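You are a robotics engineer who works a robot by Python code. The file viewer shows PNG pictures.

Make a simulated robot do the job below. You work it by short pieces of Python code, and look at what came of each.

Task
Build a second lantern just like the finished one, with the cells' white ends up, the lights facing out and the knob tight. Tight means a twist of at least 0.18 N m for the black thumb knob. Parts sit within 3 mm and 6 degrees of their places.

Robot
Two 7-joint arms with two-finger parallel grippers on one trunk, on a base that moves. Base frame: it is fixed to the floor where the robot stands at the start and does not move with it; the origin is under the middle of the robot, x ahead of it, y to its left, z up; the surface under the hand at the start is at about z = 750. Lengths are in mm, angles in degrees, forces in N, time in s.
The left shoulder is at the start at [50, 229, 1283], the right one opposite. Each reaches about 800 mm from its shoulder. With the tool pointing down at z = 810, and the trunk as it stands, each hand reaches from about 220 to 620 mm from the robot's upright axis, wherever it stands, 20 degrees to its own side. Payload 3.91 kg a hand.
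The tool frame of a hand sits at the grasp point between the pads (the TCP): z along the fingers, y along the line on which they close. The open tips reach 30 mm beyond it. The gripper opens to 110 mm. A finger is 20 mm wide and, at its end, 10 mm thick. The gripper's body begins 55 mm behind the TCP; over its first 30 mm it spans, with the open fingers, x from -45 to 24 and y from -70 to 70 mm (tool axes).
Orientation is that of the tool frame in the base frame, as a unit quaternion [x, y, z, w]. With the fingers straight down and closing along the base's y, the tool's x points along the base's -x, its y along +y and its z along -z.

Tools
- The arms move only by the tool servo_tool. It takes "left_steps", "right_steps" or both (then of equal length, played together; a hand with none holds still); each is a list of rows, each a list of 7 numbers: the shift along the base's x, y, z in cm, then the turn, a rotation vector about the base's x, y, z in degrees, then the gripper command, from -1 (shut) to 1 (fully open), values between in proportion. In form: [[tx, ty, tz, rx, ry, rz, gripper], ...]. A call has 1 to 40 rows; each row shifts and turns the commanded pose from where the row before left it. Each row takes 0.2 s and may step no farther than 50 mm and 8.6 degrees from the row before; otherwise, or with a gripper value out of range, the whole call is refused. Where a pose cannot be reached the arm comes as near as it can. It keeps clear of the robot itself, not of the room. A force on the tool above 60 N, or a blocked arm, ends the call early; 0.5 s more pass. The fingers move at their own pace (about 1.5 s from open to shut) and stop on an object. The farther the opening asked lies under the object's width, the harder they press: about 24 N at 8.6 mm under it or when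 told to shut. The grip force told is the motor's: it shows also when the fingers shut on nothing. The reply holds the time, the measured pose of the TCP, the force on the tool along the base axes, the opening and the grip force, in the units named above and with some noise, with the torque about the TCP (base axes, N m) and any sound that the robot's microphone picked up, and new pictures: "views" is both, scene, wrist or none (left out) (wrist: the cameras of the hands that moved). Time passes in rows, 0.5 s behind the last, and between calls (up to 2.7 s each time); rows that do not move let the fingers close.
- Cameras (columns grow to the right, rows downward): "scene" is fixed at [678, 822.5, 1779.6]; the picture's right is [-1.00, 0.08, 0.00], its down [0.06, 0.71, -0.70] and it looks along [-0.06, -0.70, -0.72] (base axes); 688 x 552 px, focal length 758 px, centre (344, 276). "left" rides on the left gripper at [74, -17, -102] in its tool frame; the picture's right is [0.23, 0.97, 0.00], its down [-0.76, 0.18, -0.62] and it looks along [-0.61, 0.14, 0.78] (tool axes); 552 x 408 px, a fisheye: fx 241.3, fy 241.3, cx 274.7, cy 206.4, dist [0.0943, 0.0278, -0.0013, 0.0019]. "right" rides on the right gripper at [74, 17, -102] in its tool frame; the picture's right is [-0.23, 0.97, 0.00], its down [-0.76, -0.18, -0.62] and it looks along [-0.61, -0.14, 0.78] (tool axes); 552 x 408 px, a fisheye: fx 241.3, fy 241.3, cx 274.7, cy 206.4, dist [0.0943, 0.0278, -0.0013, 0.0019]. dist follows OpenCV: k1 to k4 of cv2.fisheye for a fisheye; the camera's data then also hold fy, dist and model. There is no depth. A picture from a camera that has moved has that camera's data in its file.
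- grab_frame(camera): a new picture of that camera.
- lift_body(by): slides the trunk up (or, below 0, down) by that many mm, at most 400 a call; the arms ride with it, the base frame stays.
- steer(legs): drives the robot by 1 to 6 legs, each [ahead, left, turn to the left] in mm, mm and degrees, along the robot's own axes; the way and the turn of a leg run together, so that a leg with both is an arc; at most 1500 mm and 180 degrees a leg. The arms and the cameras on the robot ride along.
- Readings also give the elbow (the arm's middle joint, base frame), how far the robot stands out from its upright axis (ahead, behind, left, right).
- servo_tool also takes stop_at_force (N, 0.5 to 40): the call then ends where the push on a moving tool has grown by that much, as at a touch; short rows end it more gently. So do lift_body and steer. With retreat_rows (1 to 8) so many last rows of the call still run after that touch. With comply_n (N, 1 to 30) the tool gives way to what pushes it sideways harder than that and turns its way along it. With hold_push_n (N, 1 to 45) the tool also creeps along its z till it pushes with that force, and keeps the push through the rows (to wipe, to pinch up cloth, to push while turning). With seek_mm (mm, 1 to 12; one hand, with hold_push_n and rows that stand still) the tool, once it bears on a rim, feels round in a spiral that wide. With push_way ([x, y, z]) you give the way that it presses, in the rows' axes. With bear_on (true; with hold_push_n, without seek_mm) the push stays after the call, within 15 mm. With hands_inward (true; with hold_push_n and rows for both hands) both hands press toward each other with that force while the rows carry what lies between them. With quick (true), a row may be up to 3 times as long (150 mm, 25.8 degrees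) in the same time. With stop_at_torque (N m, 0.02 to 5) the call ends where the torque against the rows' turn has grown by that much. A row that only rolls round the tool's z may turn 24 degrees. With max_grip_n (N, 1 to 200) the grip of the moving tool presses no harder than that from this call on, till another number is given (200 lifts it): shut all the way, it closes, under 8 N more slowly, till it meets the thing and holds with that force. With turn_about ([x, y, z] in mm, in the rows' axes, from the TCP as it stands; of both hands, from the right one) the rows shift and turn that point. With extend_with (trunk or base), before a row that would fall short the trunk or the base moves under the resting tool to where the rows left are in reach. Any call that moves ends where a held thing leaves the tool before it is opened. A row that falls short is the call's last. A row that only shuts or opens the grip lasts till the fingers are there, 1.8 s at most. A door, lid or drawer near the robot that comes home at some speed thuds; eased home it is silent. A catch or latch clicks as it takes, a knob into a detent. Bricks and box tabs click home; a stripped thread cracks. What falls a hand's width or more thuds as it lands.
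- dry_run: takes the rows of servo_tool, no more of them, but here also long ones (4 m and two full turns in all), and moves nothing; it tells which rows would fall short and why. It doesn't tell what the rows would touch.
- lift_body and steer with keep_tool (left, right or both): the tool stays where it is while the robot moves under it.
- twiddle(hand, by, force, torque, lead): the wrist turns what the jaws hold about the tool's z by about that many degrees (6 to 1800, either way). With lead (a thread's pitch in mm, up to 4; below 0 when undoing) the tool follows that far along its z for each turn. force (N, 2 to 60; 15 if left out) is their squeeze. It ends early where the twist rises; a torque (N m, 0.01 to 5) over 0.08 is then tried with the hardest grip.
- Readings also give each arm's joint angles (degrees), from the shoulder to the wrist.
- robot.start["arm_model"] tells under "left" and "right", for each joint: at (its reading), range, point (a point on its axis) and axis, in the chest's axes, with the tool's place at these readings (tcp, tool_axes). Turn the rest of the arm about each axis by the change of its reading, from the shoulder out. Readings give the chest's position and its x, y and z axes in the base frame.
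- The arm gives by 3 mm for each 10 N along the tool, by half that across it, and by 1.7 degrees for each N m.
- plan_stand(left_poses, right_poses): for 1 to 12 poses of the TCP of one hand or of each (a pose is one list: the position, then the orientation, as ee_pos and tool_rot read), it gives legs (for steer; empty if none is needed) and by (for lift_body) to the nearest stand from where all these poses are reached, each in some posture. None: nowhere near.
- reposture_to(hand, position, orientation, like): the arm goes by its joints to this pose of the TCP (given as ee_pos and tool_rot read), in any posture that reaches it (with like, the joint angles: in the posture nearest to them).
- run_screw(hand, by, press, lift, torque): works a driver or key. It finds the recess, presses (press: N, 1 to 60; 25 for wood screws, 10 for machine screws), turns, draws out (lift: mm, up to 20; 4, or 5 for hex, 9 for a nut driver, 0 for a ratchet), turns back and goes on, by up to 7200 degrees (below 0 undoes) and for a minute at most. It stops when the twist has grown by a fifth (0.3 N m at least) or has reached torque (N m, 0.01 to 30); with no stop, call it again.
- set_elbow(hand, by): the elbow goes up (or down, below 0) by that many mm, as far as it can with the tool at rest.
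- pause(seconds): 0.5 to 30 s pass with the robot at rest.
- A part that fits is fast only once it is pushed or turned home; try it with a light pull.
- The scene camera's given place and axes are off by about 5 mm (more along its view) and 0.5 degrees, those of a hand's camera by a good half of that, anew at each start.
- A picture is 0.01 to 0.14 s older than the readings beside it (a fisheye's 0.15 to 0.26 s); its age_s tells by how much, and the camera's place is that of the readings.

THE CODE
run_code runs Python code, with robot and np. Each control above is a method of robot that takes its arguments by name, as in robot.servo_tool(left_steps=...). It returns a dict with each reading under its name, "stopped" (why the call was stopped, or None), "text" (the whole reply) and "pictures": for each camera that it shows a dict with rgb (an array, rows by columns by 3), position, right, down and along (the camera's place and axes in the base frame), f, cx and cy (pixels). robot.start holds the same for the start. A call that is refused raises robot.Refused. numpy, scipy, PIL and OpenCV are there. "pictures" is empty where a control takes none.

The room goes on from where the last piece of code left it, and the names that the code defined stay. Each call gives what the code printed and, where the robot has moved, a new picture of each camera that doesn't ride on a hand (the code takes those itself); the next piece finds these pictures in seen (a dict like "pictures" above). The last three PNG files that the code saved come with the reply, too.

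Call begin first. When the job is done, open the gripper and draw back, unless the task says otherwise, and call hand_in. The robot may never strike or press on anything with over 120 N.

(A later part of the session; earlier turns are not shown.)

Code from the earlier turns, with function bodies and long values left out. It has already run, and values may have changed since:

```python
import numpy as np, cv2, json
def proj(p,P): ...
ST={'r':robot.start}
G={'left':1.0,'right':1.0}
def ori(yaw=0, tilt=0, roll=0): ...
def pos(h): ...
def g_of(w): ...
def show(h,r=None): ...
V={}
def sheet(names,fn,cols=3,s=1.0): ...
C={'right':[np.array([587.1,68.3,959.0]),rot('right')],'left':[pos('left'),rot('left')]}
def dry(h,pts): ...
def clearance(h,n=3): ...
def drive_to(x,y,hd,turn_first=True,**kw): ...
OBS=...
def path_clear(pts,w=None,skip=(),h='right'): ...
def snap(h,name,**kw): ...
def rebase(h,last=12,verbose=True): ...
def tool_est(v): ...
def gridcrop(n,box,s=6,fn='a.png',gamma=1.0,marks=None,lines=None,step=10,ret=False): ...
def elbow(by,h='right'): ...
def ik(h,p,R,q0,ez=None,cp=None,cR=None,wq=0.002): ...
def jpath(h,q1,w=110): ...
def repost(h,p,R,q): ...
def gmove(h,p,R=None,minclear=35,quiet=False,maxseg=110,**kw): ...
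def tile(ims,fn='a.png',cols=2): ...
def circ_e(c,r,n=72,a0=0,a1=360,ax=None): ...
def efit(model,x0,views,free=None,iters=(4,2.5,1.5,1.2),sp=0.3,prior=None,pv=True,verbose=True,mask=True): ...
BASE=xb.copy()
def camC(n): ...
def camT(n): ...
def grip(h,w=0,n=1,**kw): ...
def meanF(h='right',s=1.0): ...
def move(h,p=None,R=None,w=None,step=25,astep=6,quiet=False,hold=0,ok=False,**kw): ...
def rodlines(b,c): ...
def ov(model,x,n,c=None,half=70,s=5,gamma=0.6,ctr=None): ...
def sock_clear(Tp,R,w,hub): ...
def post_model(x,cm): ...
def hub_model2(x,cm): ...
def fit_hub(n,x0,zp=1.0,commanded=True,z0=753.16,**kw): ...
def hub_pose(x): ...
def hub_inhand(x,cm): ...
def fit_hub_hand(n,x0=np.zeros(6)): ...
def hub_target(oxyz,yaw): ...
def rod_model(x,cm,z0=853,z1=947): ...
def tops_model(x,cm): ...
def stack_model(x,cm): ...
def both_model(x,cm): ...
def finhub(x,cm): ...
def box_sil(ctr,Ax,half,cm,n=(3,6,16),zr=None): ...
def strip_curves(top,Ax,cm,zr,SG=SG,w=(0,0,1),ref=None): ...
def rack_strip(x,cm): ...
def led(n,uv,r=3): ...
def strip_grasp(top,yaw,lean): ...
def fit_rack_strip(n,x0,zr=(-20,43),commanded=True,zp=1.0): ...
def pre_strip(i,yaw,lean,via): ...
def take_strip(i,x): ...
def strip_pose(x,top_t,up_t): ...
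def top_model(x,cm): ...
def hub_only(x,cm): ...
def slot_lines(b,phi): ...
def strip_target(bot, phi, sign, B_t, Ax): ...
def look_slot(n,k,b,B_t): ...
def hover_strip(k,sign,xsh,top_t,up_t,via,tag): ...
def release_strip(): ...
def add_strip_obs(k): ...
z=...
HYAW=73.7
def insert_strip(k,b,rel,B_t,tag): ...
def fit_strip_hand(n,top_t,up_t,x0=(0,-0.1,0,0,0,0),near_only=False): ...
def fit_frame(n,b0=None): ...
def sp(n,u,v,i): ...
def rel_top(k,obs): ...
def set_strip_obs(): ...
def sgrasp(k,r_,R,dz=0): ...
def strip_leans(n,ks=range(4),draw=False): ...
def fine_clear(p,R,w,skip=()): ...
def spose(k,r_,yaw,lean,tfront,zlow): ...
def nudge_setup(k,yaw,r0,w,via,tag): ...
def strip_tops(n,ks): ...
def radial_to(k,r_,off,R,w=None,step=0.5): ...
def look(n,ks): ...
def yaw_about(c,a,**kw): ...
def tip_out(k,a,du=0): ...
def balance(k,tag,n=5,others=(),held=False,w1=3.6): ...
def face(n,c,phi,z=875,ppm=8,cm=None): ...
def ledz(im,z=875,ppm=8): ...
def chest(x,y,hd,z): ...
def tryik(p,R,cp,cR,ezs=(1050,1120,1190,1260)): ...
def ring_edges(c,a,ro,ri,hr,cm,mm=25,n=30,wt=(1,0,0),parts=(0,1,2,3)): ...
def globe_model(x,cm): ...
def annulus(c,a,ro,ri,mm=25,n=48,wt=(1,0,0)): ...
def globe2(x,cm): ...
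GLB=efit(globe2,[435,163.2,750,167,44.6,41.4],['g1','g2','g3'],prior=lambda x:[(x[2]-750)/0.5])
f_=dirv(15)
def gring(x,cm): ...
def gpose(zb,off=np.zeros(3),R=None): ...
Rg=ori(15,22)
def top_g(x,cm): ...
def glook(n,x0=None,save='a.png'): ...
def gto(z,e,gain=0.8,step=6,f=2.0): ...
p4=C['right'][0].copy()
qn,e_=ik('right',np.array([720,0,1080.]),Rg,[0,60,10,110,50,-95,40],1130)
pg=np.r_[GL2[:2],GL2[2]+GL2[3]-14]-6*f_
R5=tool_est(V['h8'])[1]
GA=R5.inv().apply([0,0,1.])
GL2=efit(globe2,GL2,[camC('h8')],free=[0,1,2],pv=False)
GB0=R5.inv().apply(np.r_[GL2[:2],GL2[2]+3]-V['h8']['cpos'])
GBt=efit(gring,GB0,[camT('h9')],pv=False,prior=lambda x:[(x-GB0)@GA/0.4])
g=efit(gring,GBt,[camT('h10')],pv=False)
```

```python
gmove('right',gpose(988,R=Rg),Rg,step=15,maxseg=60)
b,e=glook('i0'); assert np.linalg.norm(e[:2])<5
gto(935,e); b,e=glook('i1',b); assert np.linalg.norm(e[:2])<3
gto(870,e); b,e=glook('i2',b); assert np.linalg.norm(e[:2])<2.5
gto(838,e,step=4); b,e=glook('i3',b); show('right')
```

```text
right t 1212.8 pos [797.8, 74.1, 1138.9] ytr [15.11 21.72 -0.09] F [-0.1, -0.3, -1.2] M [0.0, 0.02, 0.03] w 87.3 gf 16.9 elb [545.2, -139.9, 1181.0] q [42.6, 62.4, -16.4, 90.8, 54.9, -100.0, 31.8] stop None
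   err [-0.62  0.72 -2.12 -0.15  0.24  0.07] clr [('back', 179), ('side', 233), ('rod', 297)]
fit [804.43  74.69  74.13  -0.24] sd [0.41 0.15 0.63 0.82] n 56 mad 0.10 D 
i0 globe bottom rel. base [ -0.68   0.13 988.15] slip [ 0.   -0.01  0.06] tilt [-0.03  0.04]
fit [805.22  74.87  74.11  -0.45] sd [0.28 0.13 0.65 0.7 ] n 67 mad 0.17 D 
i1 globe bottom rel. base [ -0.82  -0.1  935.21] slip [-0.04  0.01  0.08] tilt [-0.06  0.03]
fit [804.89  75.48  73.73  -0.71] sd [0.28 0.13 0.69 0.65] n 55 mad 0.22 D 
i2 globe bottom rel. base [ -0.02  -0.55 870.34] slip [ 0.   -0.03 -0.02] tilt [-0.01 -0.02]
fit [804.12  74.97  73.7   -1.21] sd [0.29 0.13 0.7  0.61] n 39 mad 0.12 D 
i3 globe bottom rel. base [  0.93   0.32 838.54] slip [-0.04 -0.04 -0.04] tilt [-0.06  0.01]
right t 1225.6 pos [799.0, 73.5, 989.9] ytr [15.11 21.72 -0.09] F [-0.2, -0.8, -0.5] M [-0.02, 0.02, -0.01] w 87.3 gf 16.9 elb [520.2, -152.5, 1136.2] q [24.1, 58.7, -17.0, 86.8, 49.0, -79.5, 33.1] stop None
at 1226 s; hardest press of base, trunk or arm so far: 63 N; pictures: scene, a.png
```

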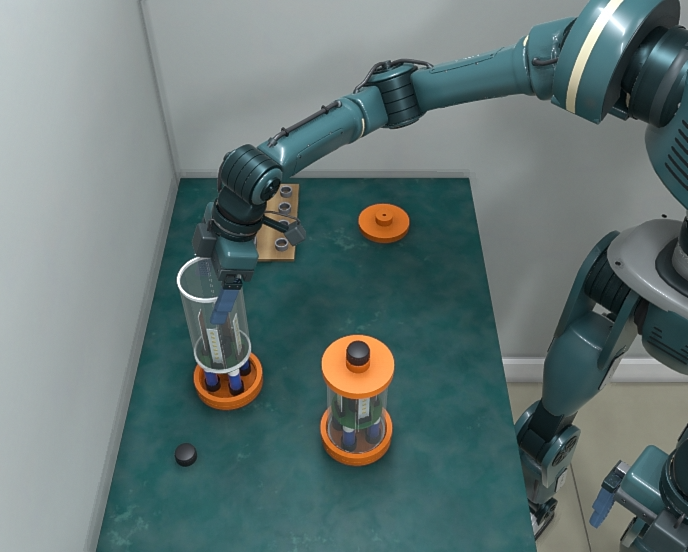

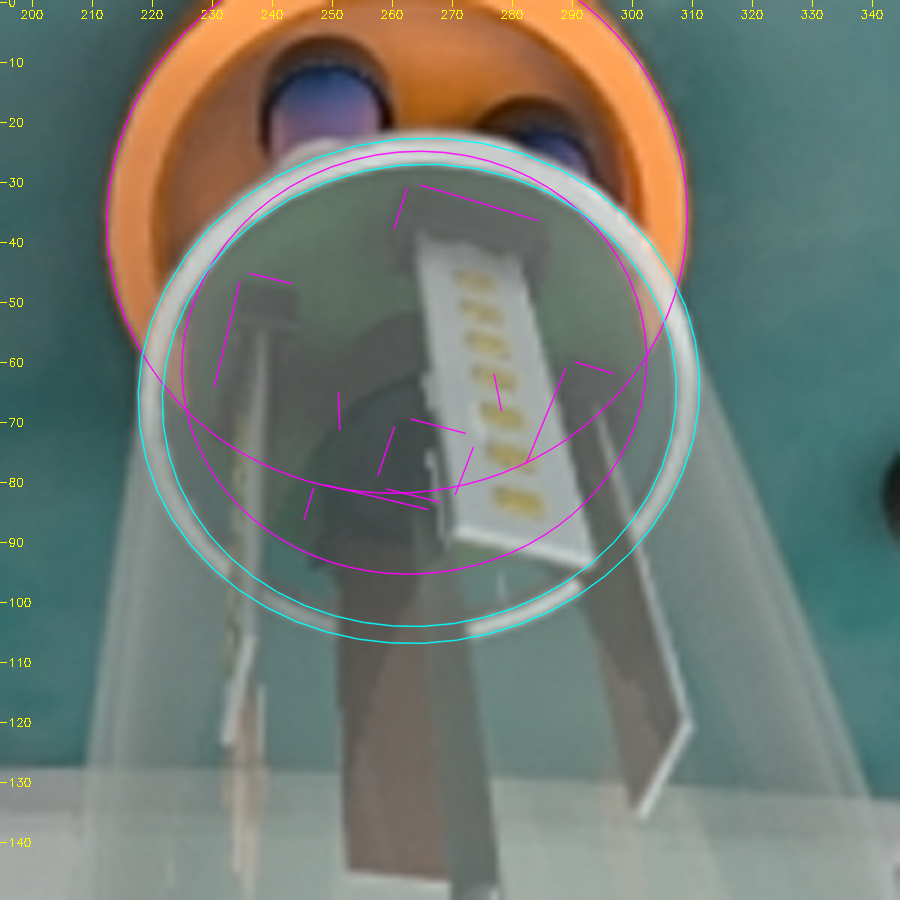

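```python
def glook(n,x0=None,sz=0.6):
    snap('right',n,settle=0.8); c=camC(n)
    x0=[*BASE[:2],HYAW,0] if x0 is None else x0
    rim=lambda x,cm:[(circ_e((x[0],x[1],773.14+x[3]),55.48,180),(1,0,-1),-1,40)]
    b=efit(rim,x0,[c],free=[0,1,3],pv=False,prior=lambda x:[(x[3]+0.5)/sz])
    g=efit(gring,GBt,[camT(n)],pv=False,verbose=False,prior=lambda x:[(x-GBt)@GA/0.3])
    Ra=tool_est(V[n])[1]; gw=V[n]['cpos']+Ra.apply(g); ax=Ra.apply(GA)
    print(n,'globe bottom rel. base',(gw-np.r_[b[:2],b[3]+3]).round(2),'slip',(g-GBt).round(2),'tilt',np.degrees(ax[:2]).round(2))
    L=[proj(c,m[0][0]) for m in rim(b,c)]+[(proj(camT(n),m[0][0]),(0,255,255)) for m in gring(g,None)]
    gridcrop(n,(195,0,345,150),6,gamma=0.8,lines=L)
    return b,gw-np.r_[b[:2],b[3]+3]
gto(818,e,gain=0.6,step=1.5,f=1.5); print(meanF()); b,e=glook('i4',b); assert np.linalg.norm(e[:2])<2
gto(795,e,gain=0.6,step=2.5,f=1.5); b,e=glook('i5',b); assert np.linalg.norm(e[:2])<2
gto(777,e,gain=0.6,step=2.5,f=1.5); b,e=glook('i6',b); print(meanF())
```

```text
[-0.06  0.08 -1.19]
fit [804.4   74.53  73.7   -0.22] sd [0.17 0.08 0.4 ] n 69 mad 0.09 D 
i4 globe bottom rel. base [ -0.08   0.41 816.99] slip [ 0.1  -0.15 -0.08] tilt [-0.03  0.01]
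fit [804.71  74.53  73.7   -0.69] sd [0.14 0.08 0.35] n 77 mad 0.09 D 
i5 globe bottom rel. base [ -0.37   0.16 795.49] slip [ 0.08 -0.06 -0.08] tilt [-0.02  0.05]
fit [805.65  74.43  73.7   -0.81] sd [0.12 0.07 0.31] n 80 mad 0.09 D 
i6 globe bottom rel. base [ -1.17   0.35 777.09] slip [-0.02 -0.09 -0.02] tilt [-0.03  0.01]
[ 0.07 -0.11 -1.51]
at 1239 s; hardest press of base, trunk or arm so far: 63 N; pictures: scene, a.png
```

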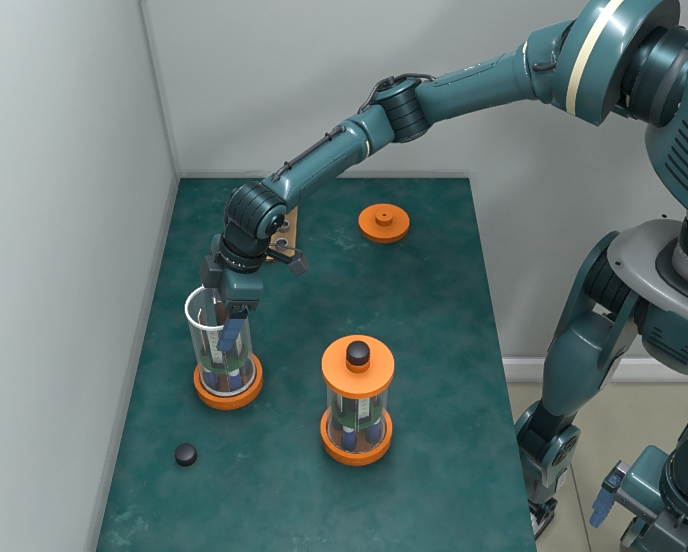

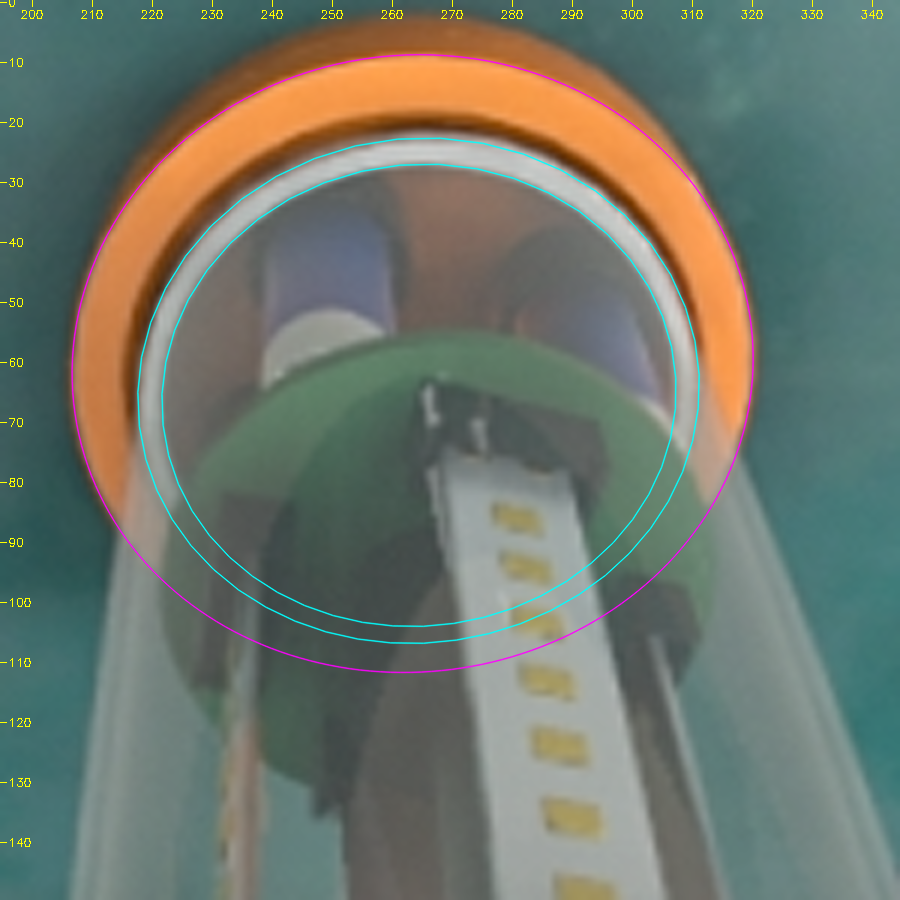

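```python
gto(775.5,e,gain=0.85,step=0.7,f=1.5); b,e=glook('i7',b)
gto(769,e,gain=0.7,step=0.6,f=1.5); print(meanF()); b,e=glook('i8',b); show('right')
```

```text
fit [804.98  74.97  73.7   -0.73] sd [0.13 0.07 0.31] n 80 mad 0.10 D 
i7 globe bottom rel. base [  0.47  -0.5  775.42] slip [ 0.01 -0.08 -0.02] tilt [-0.03  0.02]
[-0.29  0.21 -1.24]
fit [805.14  75.29  73.7   -0.92] sd [0.12 0.07 0.31] n 79 mad 0.10 D 
i8 globe bottom rel. base [  0.16  -0.6  769.18] slip [-0.09 -0.24  0.03] tilt [-0.05  0.02]
right t 1246.8 pos [799.7, 73.8, 922.1] ytr [15.11 21.72 -0.09] F [0.4, -0.4, -1.9] M [-0.02, 0.0, -0.01] w 87.3 gf 16.4 elb [505.7, -143.9, 1113.0] q [20.9, 55.1, -20.2, 80.9, 45.8, -70.6, 32.5] stop None
at 1247 s; hardest press of base, trunk or arm so far: 63 N; pictures: scene, a.png
```

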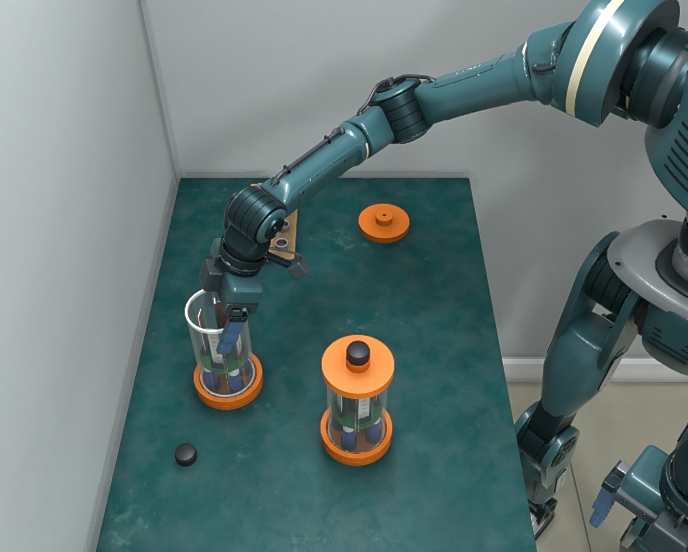

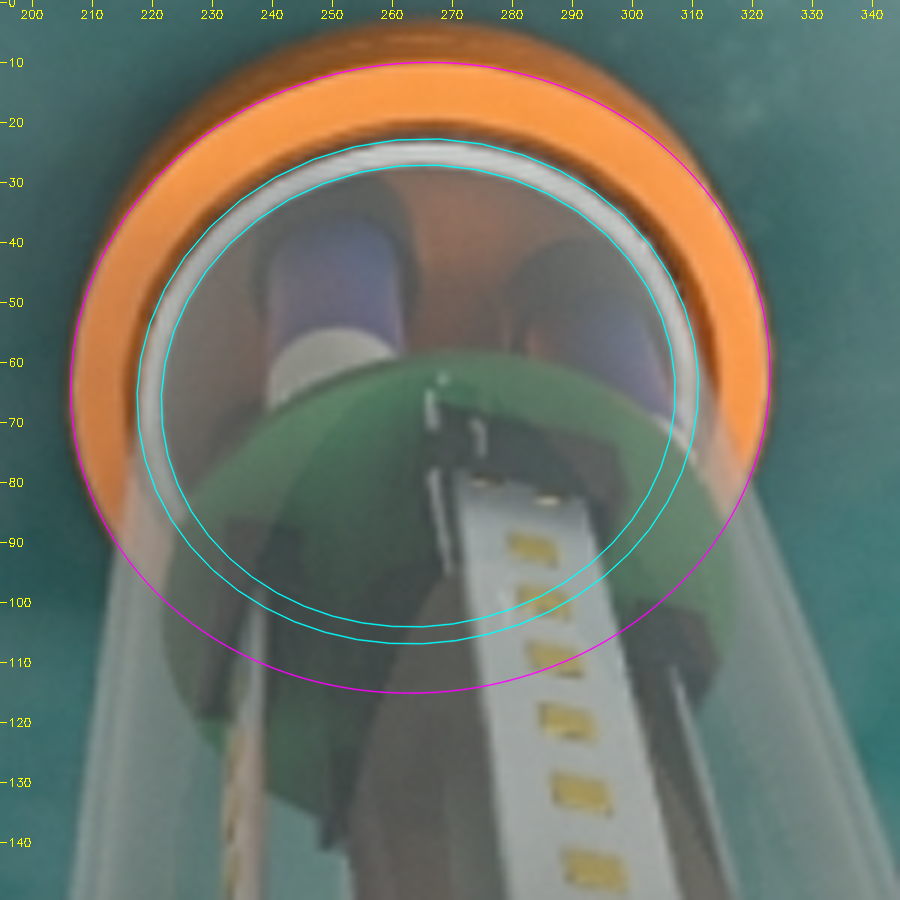

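```python
gto(763,e,gain=0.7,step=0.6,f=1.5); print(meanF()); b,e=glook('i9',b)
z=e[2]
for i in range(10):
    move('right',C['right'][0]-[0,0,0.6],step=0.2,quiet=True); z-=0.6; F=meanF(); print(round(z,1),F)
    if F[2]>-0.5 or np.linalg.norm(F[:2])>1.2: break
b,e=glook('i10',b)
```

```text
right t 1250.6 pos [798.0, 74.1, 915.0] ytr [15.11 21.72 -0.09] F [0.1, 0.3, -0.1] M [-0.02, 0.0, -0.04] w 87.3 gf 16.6 elb [509.7, -142.5, 1112.7] q [20.8, 54.5, -20.5, 80.1, 45.3, -69.9, 32.4] stop stopped in row 12 (right hand): the force on the tool changed by as much as was asked; the commanded pose now lies on the row's line, as far along as the tool got
   err [-1.68  0.28 -0.12] [-0.15  0.24  0.07]
Traceback (most recent call last):
  File "code155", line 1, in <module>
    gto(763,e,gain=0.7,step=0.6,f=1.5); print(meanF()); b,e=glook('i9',b)
    ~~~^^^^^^^^^^^^^^^^^^^^^^^^^^^^^^^
  File "code146", line 4, in gto
    return move('right',C['right'][0]+[0,0,z-e[2]],step=step,stop_at_force=f,quiet=True)
  File "code46", line 22, in move
    if r['stopped'] and not ok: raise Stop(r['stopped'])
                                ^^^^^^^^^^^^^^^^^^^^^^^^
Stop: stopped in row 12 (right hand): the force on the tool changed by as much as was asked; the commanded pose now lies on the row's line, as far along as the tool got
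at 1251 s; hardest press of base, trunk or arm so far: 63 N; pictures: scene
```

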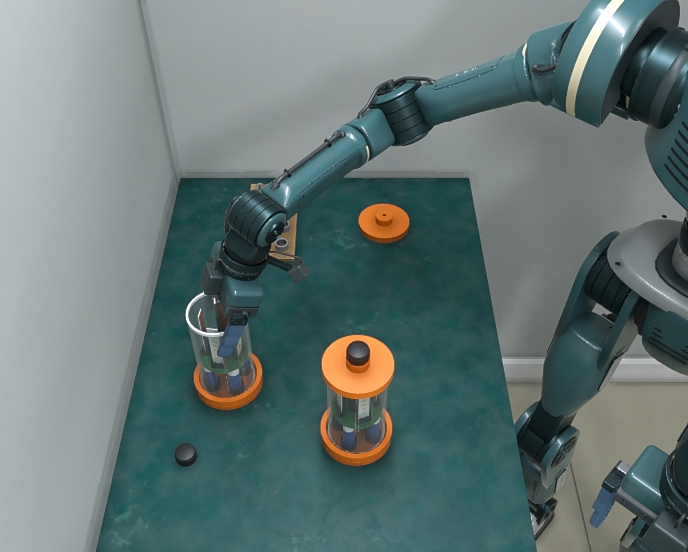

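```python
print(meanF()); b,e=glook('i9',b)
```

```text
[ 0.32 -0.3   0.24]
fit [805.33  74.72  73.7   -1.13] sd [0.12 0.07 0.3 ] n 81 mad 0.09 D 
i9 globe bottom rel. base [ -0.05   0.4  763.08] slip [-0.11 -0.3   0.05] tilt [-0.07 -0.  ]
at 1252 s; hardest press of base, trunk or arm so far: 63 N; pictures: scene, a.png
```

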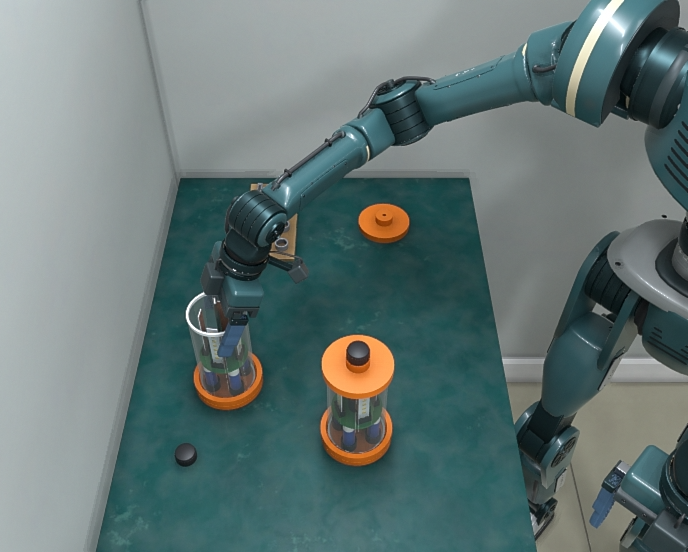

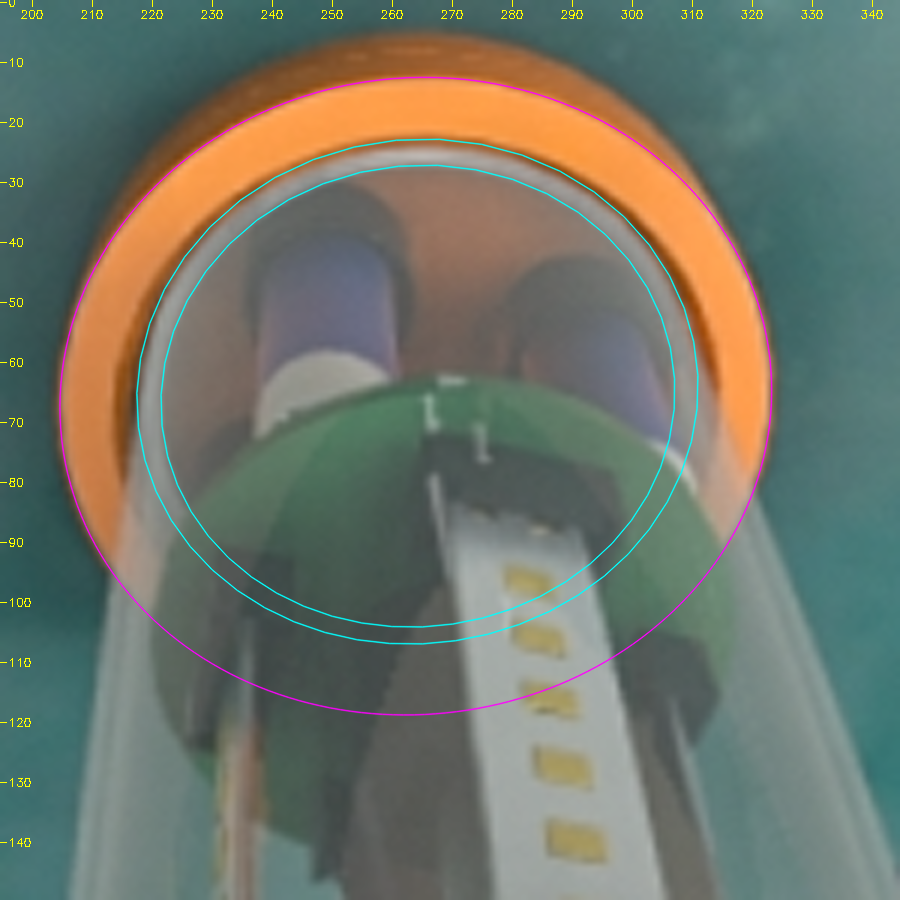

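```python
for i in range(3):
    move('right',C['right'][0]-[0,0,0.4],step=0.15,quiet=True); F=meanF(); print(pos('right'),F)
    if F[2]>3: break
for i in range(6):
    move('right',C['right'][0]+[0,0,0.3],step=0.15,quiet=True); F=meanF(); print(pos('right'),F)
    if F[2]<0.9: break
b,e=glook('i10',b)
```

```text
[797.6  74.1 915. ] [ 0.72  0.06 -0.2 ]
[797.5  73.7 915.1] [0.32 0.98 2.19]
[798.5  75.4 915.8] [0.45 1.15 2.47]
[798.5  75.3 915.8] [0.29 0.92 2.61]
[798.5  75.3 915.8] [0.24 0.34 0.22]
fit [805.37  75.15  73.7   -1.59] sd [0.12 0.08 0.31] n 80 mad 0.11 D 
i10 globe bottom rel. base [  0.22   0.12 762.94] slip [-0.24 -0.52  0.1 ] tilt [-0.11 -0.13]
at 1262 s; hardest press of base, trunk or arm so far: 63 N; pictures: scene, a.png
```

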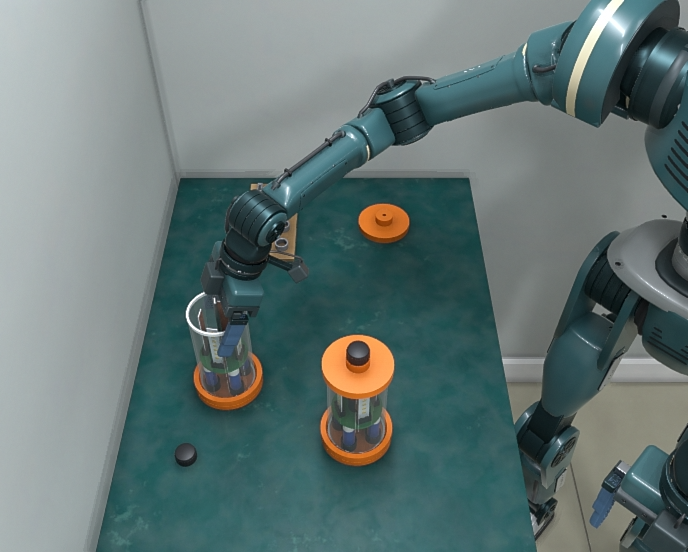

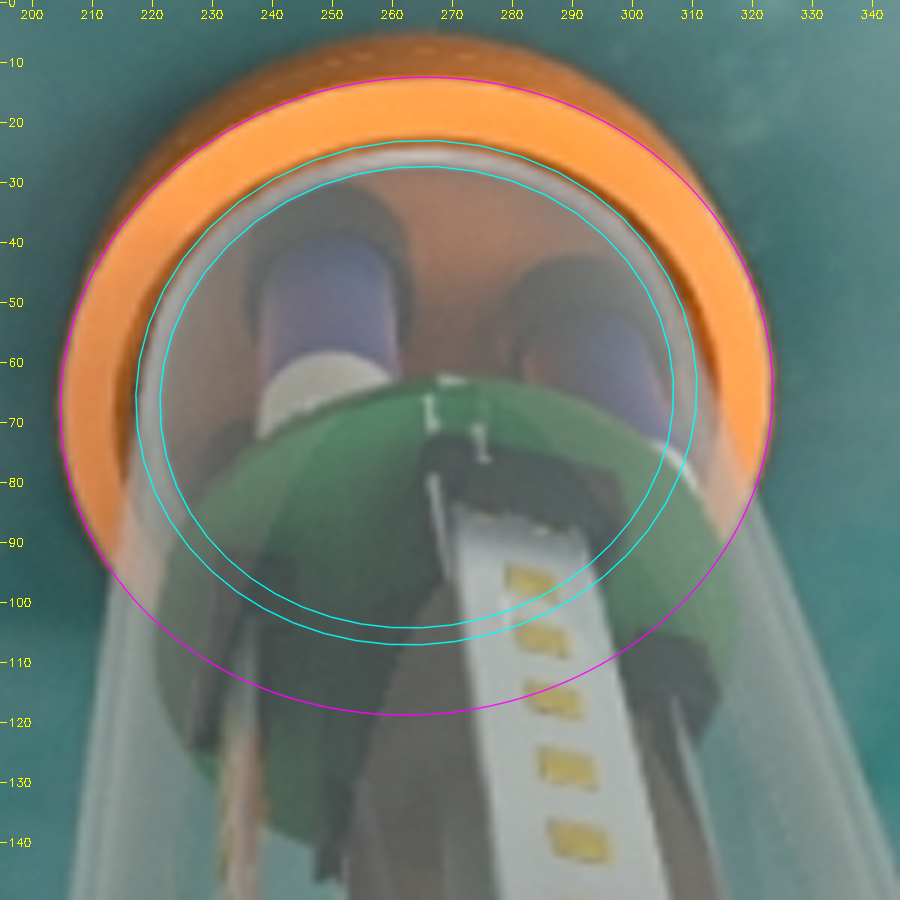

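```python
grip('right',110); print(meanF())
OBS['globe']=(BASE[0],BASE[1],45,930)
move('right',C['right'][0]+[0,0,50],step=5,quiet=True,stop_at_force=2)
move('right',C['right'][0]+[0,0,45],step=10,quiet=True)
move('right',C['right'][0]-25*f_,step=10)
snap('right','j0',save='b.png')
c=camC('j0'); rim=lambda x,cm:[(circ_e((x[0],x[1],773.14+x[2]),55.48,180),(1,0,-1),-1,40)]
b=efit(rim,[*BASE[:2],0],[c],pv=False,prior=lambda x:[x[2]/0.7])
g=efit(lambda x,cm:annulus(np.array(x[:3]),[0,0,1.],GLB[4],GLB[5],wt=(0,0,1)),[*b[:2],929.3],[c],pv=False); print(g-b)
bb,o,L=strip_tops('j0',range(4)); gridcrop('j0',(200,0,350,190),5,gamma=0.8,lines=L)
```

```text
right t 1263.6 pos [798.6, 75.4, 915.8] ytr [14.85 21.86  0.06] F [0.3, 0.5, -1.0] M [0.0, -0.01, -0.04] w 110.3 gf 0.1 elb [509.6, -144.9, 1112.1] q [20.5, 54.7, -20.3, 80.4, 45.4, -69.7, 32.5] stop None
[-0.2   0.2  -0.01]
right t 1270.0 pos [775.8, 67.1, 1008.8] ytr [14.85 21.86  0.06] F [-0.1, -0.8, 0.6] M [0.0, 0.0, 0.04] w 110.3 gf 0.0 elb [513.3, -176.8, 1151.2] q [19.0, 63.5, -14.0, 95.3, 52.1, -81.3, 37.9] stop None
   err [ 0.27 -0.25 -0.6 ] [ 0.02  0.15 -0.13]
fit [805.09  74.79  -0.43] sd [0.2  0.1  0.46] n 78 mad 0.10 D 
fit [805.7   75.46 928.6 ] sd [0.25 0.1  0.33] n 87 mad 0.25 D 
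[  0.62   0.67 929.03]
j0 top offsets {0: (-0.2, 282), 1: (0.6, 170), 2: (-0.1, 320), 3: (-0.6, 207)}
at 1271 s; hardest press of base, trunk or arm so far: 63 N; pictures: scene, j0.png, a.png
```

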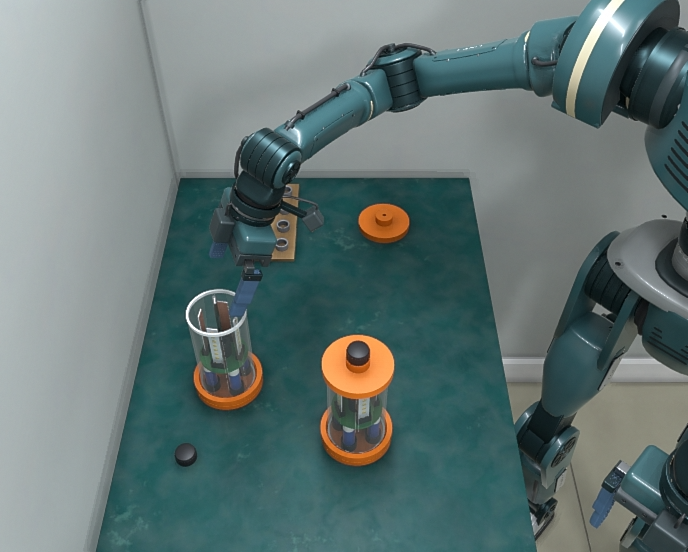

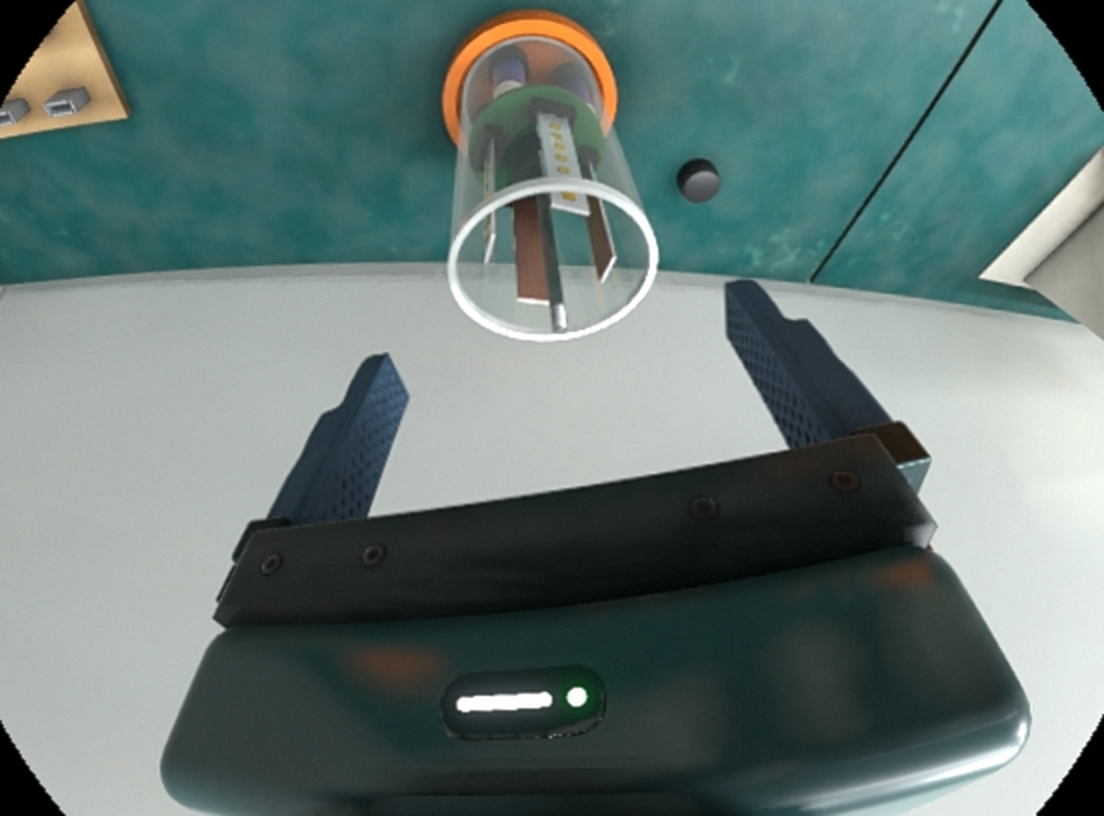

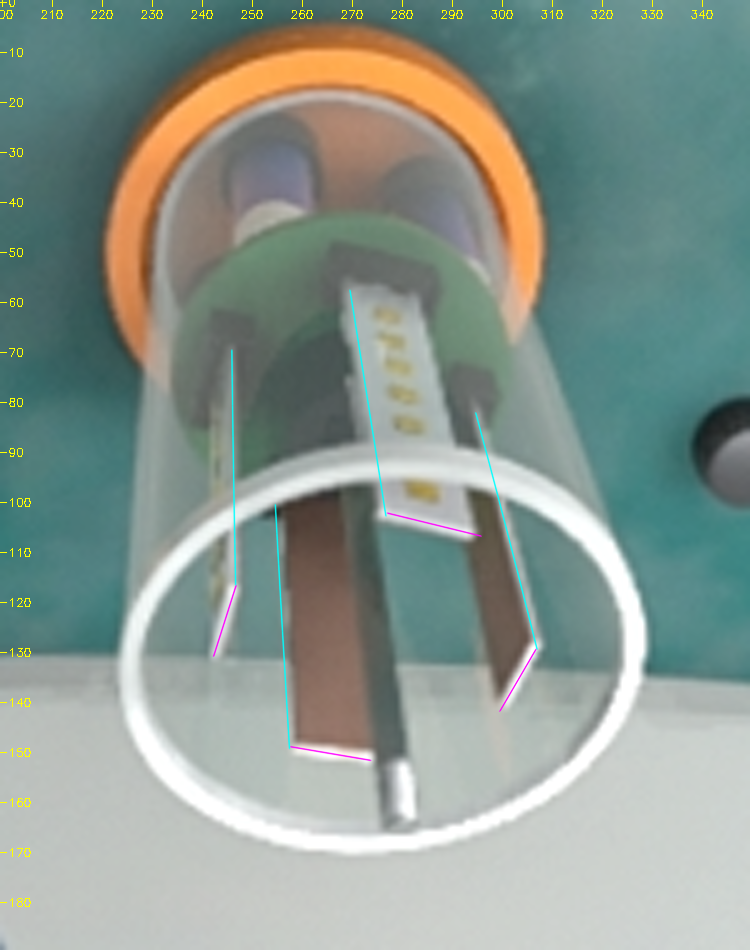

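```python
q0=ST['r']['right_joint angles']
tryik([500,-275,795],ori(-35,22),*chest(60,260,0,1278),ezs=(1050,1100))
gmove('right',[740,50,1050],Rg,maxseg=50)
gmove('right',[715,40,1065],Rg,maxseg=50)
G['right']=g_of(60)
drive_to(60,260,0,turn_first=False)
snap('right','k0',save='a.png')
```

```text
ez 1050 [  6.  42.  -6.  70.  33. -58.  30.] e 0.0 [ 158. -175. 1050.]
    ez 1100 [ 12.  55. -31.  70.  44. -49.  44.] e 0.0 [ 171. -217. 1100.]
elbow [492.2, -197.7, 1147.6] [7.4, 64.7, 2.2, 106.5, 53.8, -89.3, 39.3] [('side', 170), ('back', 237), ('rod', 247)]
right t 1273.4 pos [738.6, 50.4, 1050.5] ytr [14.98 21.88  0.03] F [0.2, -0.8, 0.3] M [0.01, 0.0, -0.01] w 110.3 gf 0.1 elb [492.2, -197.7, 1147.6] q [7.4, 64.7, 2.2, 106.5, 53.8, -89.3, 39.3] stop None
   err [-1.4   0.6   0.5   0.02  0.15 -0.13] clr [('side', 170), ('back', 237), ('rod', 247)]
right t 1274.3 pos [714.4, 38.6, 1065.0] ytr [14.99 21.99  0.02] F [-0.3, 1.4, -0.6] M [0.0, -0.02, 0.01] w 110.3 gf 0.0 elb [481.7, -218.3, 1155.6] q [-2.0, 66.2, 11.9, 113.2, 55.9, -91.3, 41.5] stop None
   err [-0.6  -1.4   0.    0.01  0.02 -0.01] clr [('side', 151), ('back', 261), ('finknob', 267)]
[[69.67595979802016, 123.08741051068006, 0.0], [0.0, 0.0, -41.8]] -> [60.5, 263.1, -0.4] None [60.0, 261.1, 1277.6]
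right t 1277.8 pos [466.3, -218.6, 1063.4] ytr [-26.98  21.92   0.04] F [-0.2, 1.3, 0.1] M [0.04, 0.02, 0.03] w 110.3 gf 0.1 elb [120.3, -252.8, 1155.2] q [-2.0, 66.1, 12.0, 113.2, 56.1, -91.4, 41.5] stop None
left t 1277.8 pos [522.8, 394.5, 1068.5] ytr [-0.23 -0.    0.11] F [0.0, -0.8, 0.0] M [0.04, -0.03, -0.01] w 110.1 gf 0.1 elb [371.6, 642.5, 1196.3] q [70.6, 33.4, -68.3, 99.7, -104.4, 102.9, -118.4] stop None
[('side', 85), ('lid', 412), ('table', 413)] [('finknob', 304), ('fin', 312), ('table', 387)]
at 1278 s; hardest press of base, trunk or arm so far: 63 N; pictures: scene, k0.png
```

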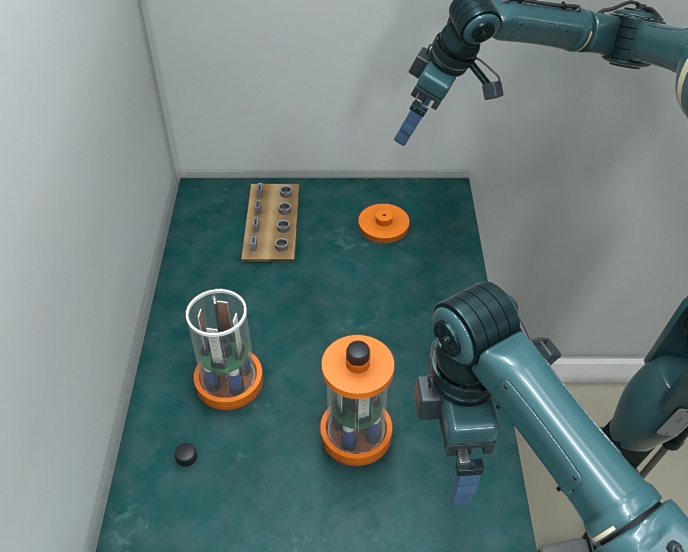

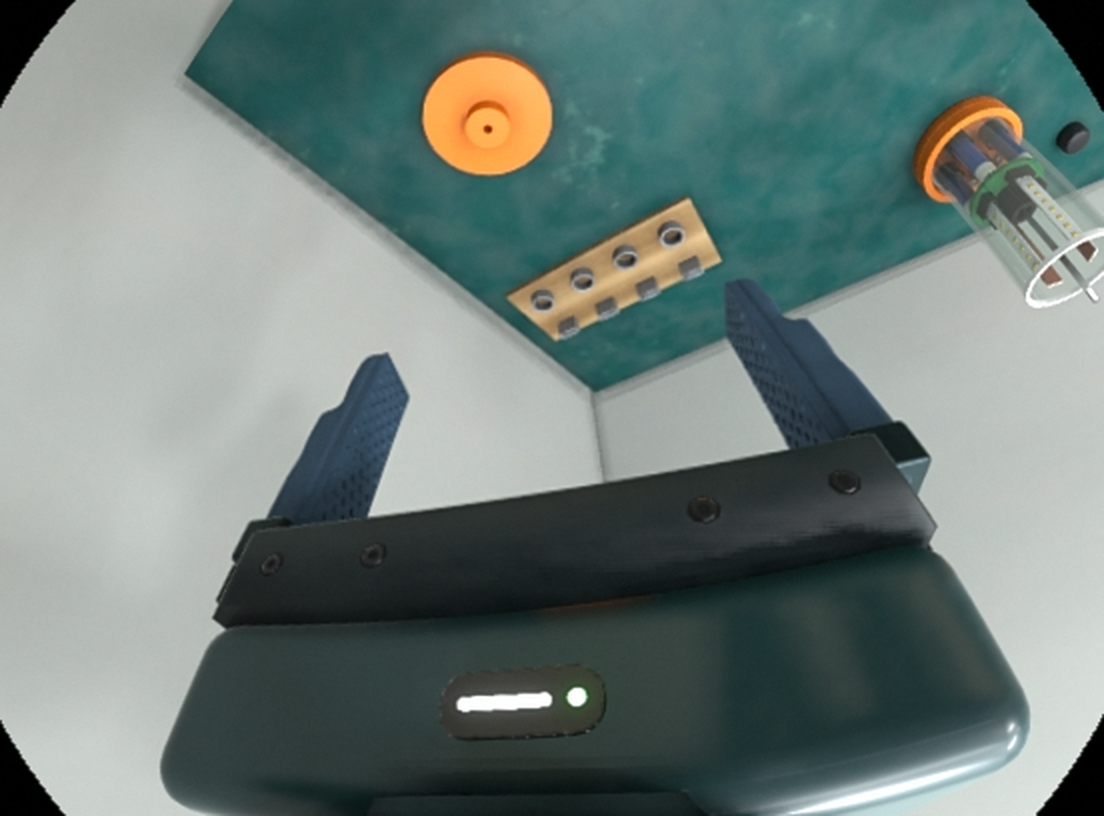

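```python
elbow(-40)
G['right']=g_of(56); Rl=ori(-30,22)
pts=[([475,-250,950],Rl),([490,-275,860],Rl),([470,-240,840],Rl),([490,-274,825],Rl)]
print(path_clear(pts)); print(dry('right',pts))
for i,(p_,R_) in enumerate(pts):
    gmove('right',p_,R_); snap('right','k%d'%(i+1))
sheet(['k1','k2','k3','k4'],'a.png',2,1.4)
```

```text
elbow [136.0, -234.5, 1115.2] [2.3, 57.7, 14.3, 113.2, 50.1, -98.7, 36.2] [('side', 106), ('table', 388), ('lid', 398)]
[('side', 104.1), ('lid', 50.4), ('lid', 30.4), ('lid', 15.4)]
every row is in reach
right t 1281.7 pos [475.2, -249.7, 950.4] ytr [-30.03  21.93   0.15] F [0.1, 0.8, 0.2] M [-0.02, 0.0, 0.01] w 56.3 gf 0.1 elb [116.4, -209.3, 1082.7] q [-3.3, 50.8, 9.3, 100.7, 40.1, -81.9, 31.9] stop None
   err [ 0.2   0.3   0.4   0.16 -0.01  0.03] clr [('side', 127), ('lid', 306), ('table', 310)]
right t 1283.7 pos [491.6, -275.1, 862.9] ytr [-29.86  21.94   0.01] F [0.3, -1.1, 0.1] M [0.0, 0.0, 0.01] w 56.3 gf 0.0 elb [134.7, -188.5, 1059.9] q [1.7, 45.3, 2.3, 82.9, 36.1, -68.2, 24.9] stop None
   err [ 1.6  -0.1   2.9   0.03  0.05  0.15] clr [('side', 135), ('lid', 215), ('table', 240)]
right t 1285.3 pos [470.8, -238.5, 842.4] ytr [-30.01  22.07   0.07] F [-0.3, 1.0, 0.1] M [0.01, 0.01, 0.0] w 56.3 gf 0.0 elb [111.0, -175.7, 1049.8] q [-4.4, 42.6, 2.2, 89.6, 31.7, -67.4, 30.3] stop None
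   err [ 0.8   1.5   2.4   0.02 -0.09  0.01] clr [('side', 159), ('lid', 203), ('table', 220)]
right t 1286.9 pos [490.9, -273.6, 826.5] ytr [-30.12  21.85   0.03] F [-1.1, 0.2, -0.2] M [-0.01, -0.04, 0.01] w 56.3 gf 0.0 elb [136.4, -177.4, 1050.3] q [2.6, 42.7, 0.3, 77.4, 34.4, -63.2, 23.5] stop None
   err [ 0.9   0.4   1.5   0.1   0.12 -0.11] clr [('side', 136), ('lid', 180), ('table', 205)]
at 1287 s; hardest press of base, trunk or arm so far: 63 N; pictures: scene, a.png
```

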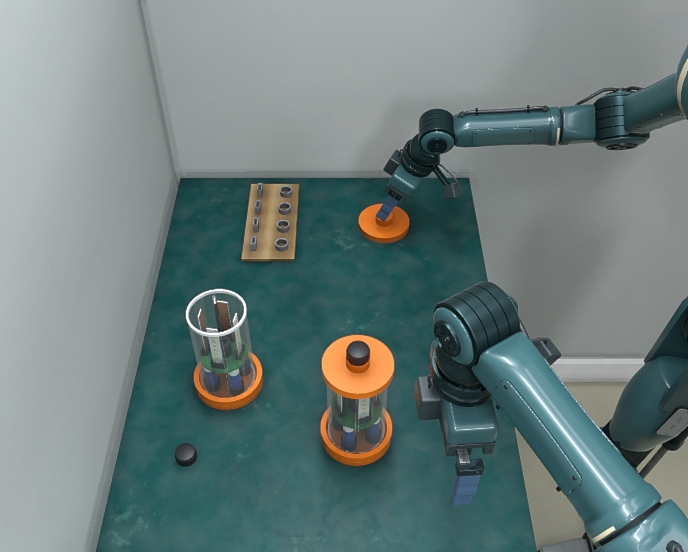

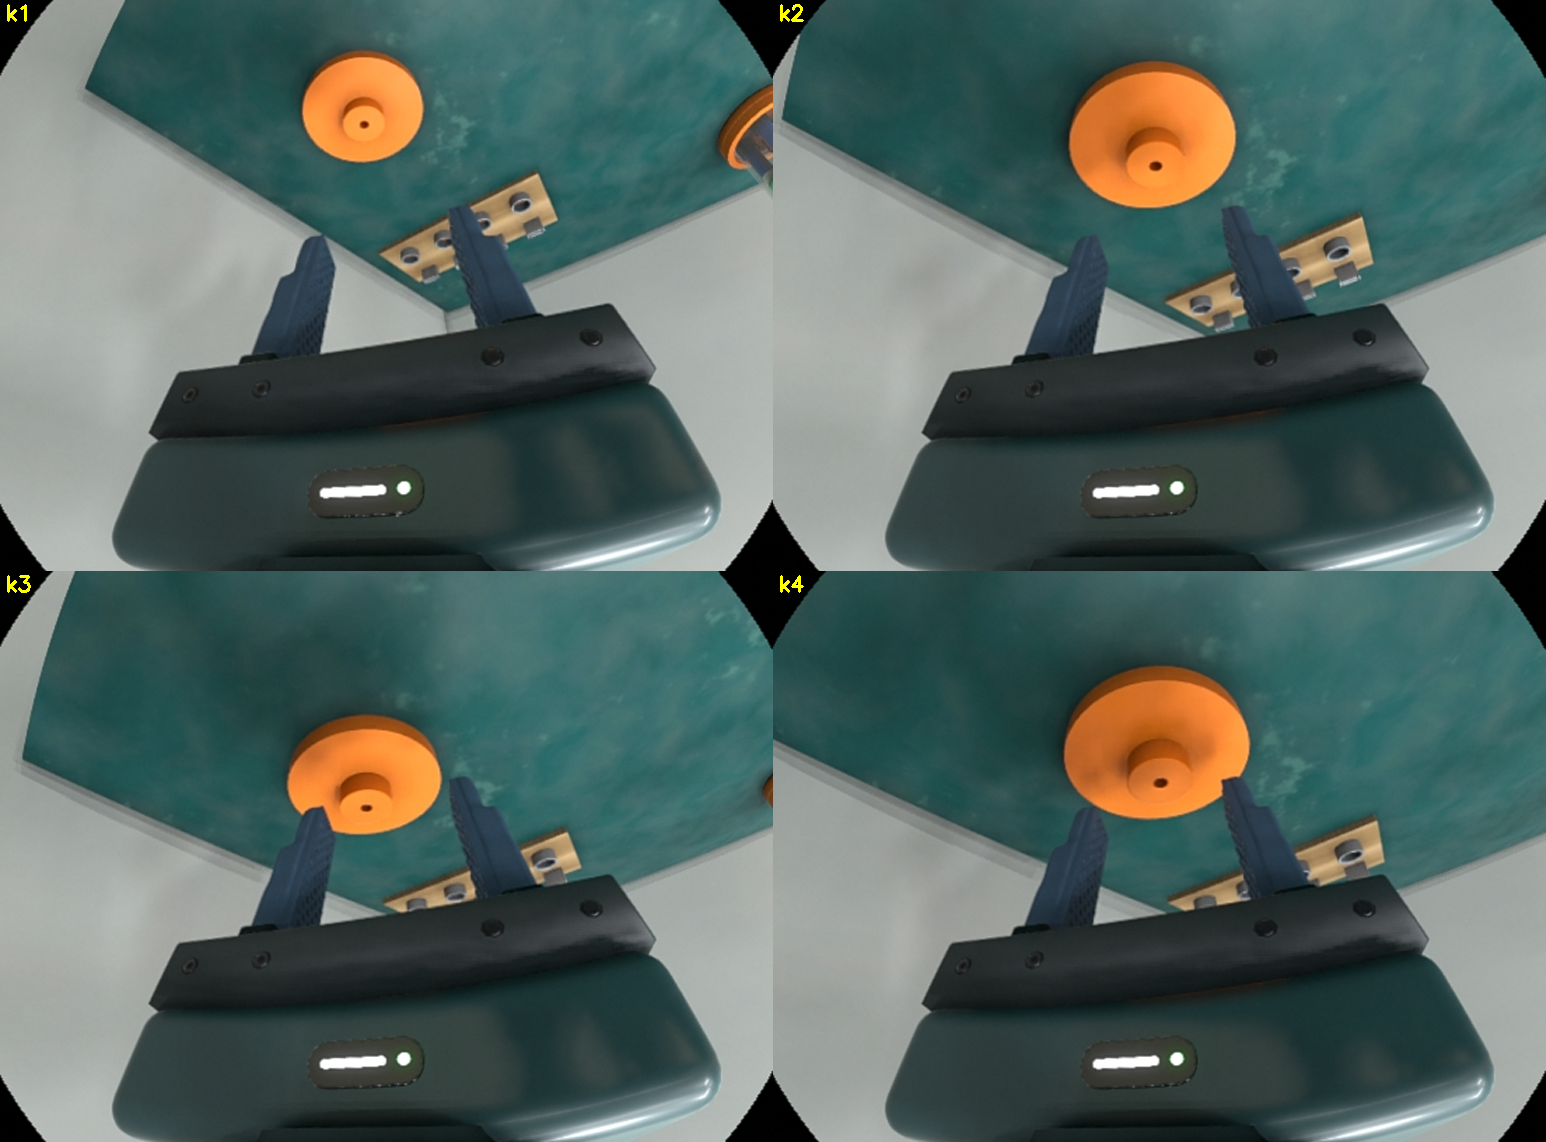

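```python
rebase('right',last=5)
def arcs(c,a,cm,n=30):
    a=np.asarray(a,float)/np.linalg.norm(a); d=cm['position']-c; d=d-a*(d@a); d/=np.linalg.norm(d); s=np.cross(a,d)
    def arc(z,r,a0,a1,sg=1,n=n):
        t=np.radians(np.linspace(a0,a1,n)); f=lambda t,r:c+a*z+r*(np.outer(np.cos(t),d)+np.outer(np.sin(t),s))
        return f(t,r),f(t+.01,r),f(t,r+.3*sg)
    return arc
def lid_edges(c,a,geo,cm):
    ro,h1,rb,h2,rh=geo; arc=arcs(np.asarray(c,float),a,cm)
    return [(arc(h1,ro,-180,180,n=72),(1,0,0),-1,20),(arc(0,ro,-55,55),(1,0,0),-1,20),(arc(h2,rb,-65,65,n=16),(1,0,0),-1,15),(arc(h1,rb,-55,55,n=12),(1,0,0),1,12),(arc(h2,rh,-180,160,n=18),(1,0,0),1,25)]
def lid_model(x,cm): return lid_edges(x[:3],[0,0,1],x[3:],cm)
vs=['k1','k2','k3','k4']
x=efit(lid_model,[505.6,-281.3,750,51,12,16,27.6,3.5],vs,free=[0,1],iters=(5,3))
LID=efit(lid_model,x,vs,prior=lambda x:[(x[2]-750)/0.5])
tile([ov(lid_model,LID,n,half=75,s=5,gamma=1) for n in['k2','k4']],'a.png',2)
```

```text
rebase [ 0.82  0.57  1.45  0.05 -0.04  0.03] sd [0.46 0.54 1.1  0.07 0.14 0.08] 5
fit [ 506.61 -282.17  750.     51.     12.     16.     27.6     3.5 ] sd [0.16 0.16] n 565 mad 0.29 D [[-0.1, -0.3, 1.2], [-0.0, 0.2, 1.6], [-0.1, 0.5, 1.2], [0.2, -0.4, 1.4]]
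fit [ 505.48 -281.22  749.82   50.12   12.89   17.1    27.5     3.48] sd [0.3  0.26 0.42 0.13 0.14 0.08 0.16 0.07] n 571 mad 0.10 D [[-0.4, -0.2, -0.2], [0.0, 0.3, 0.0], [0.0, 0.3, -0.0], [0.3, -0.4, 0.2]]
at 1287 s; hardest press of base, trunk or arm so far: 63 N; pictures: a.png
```

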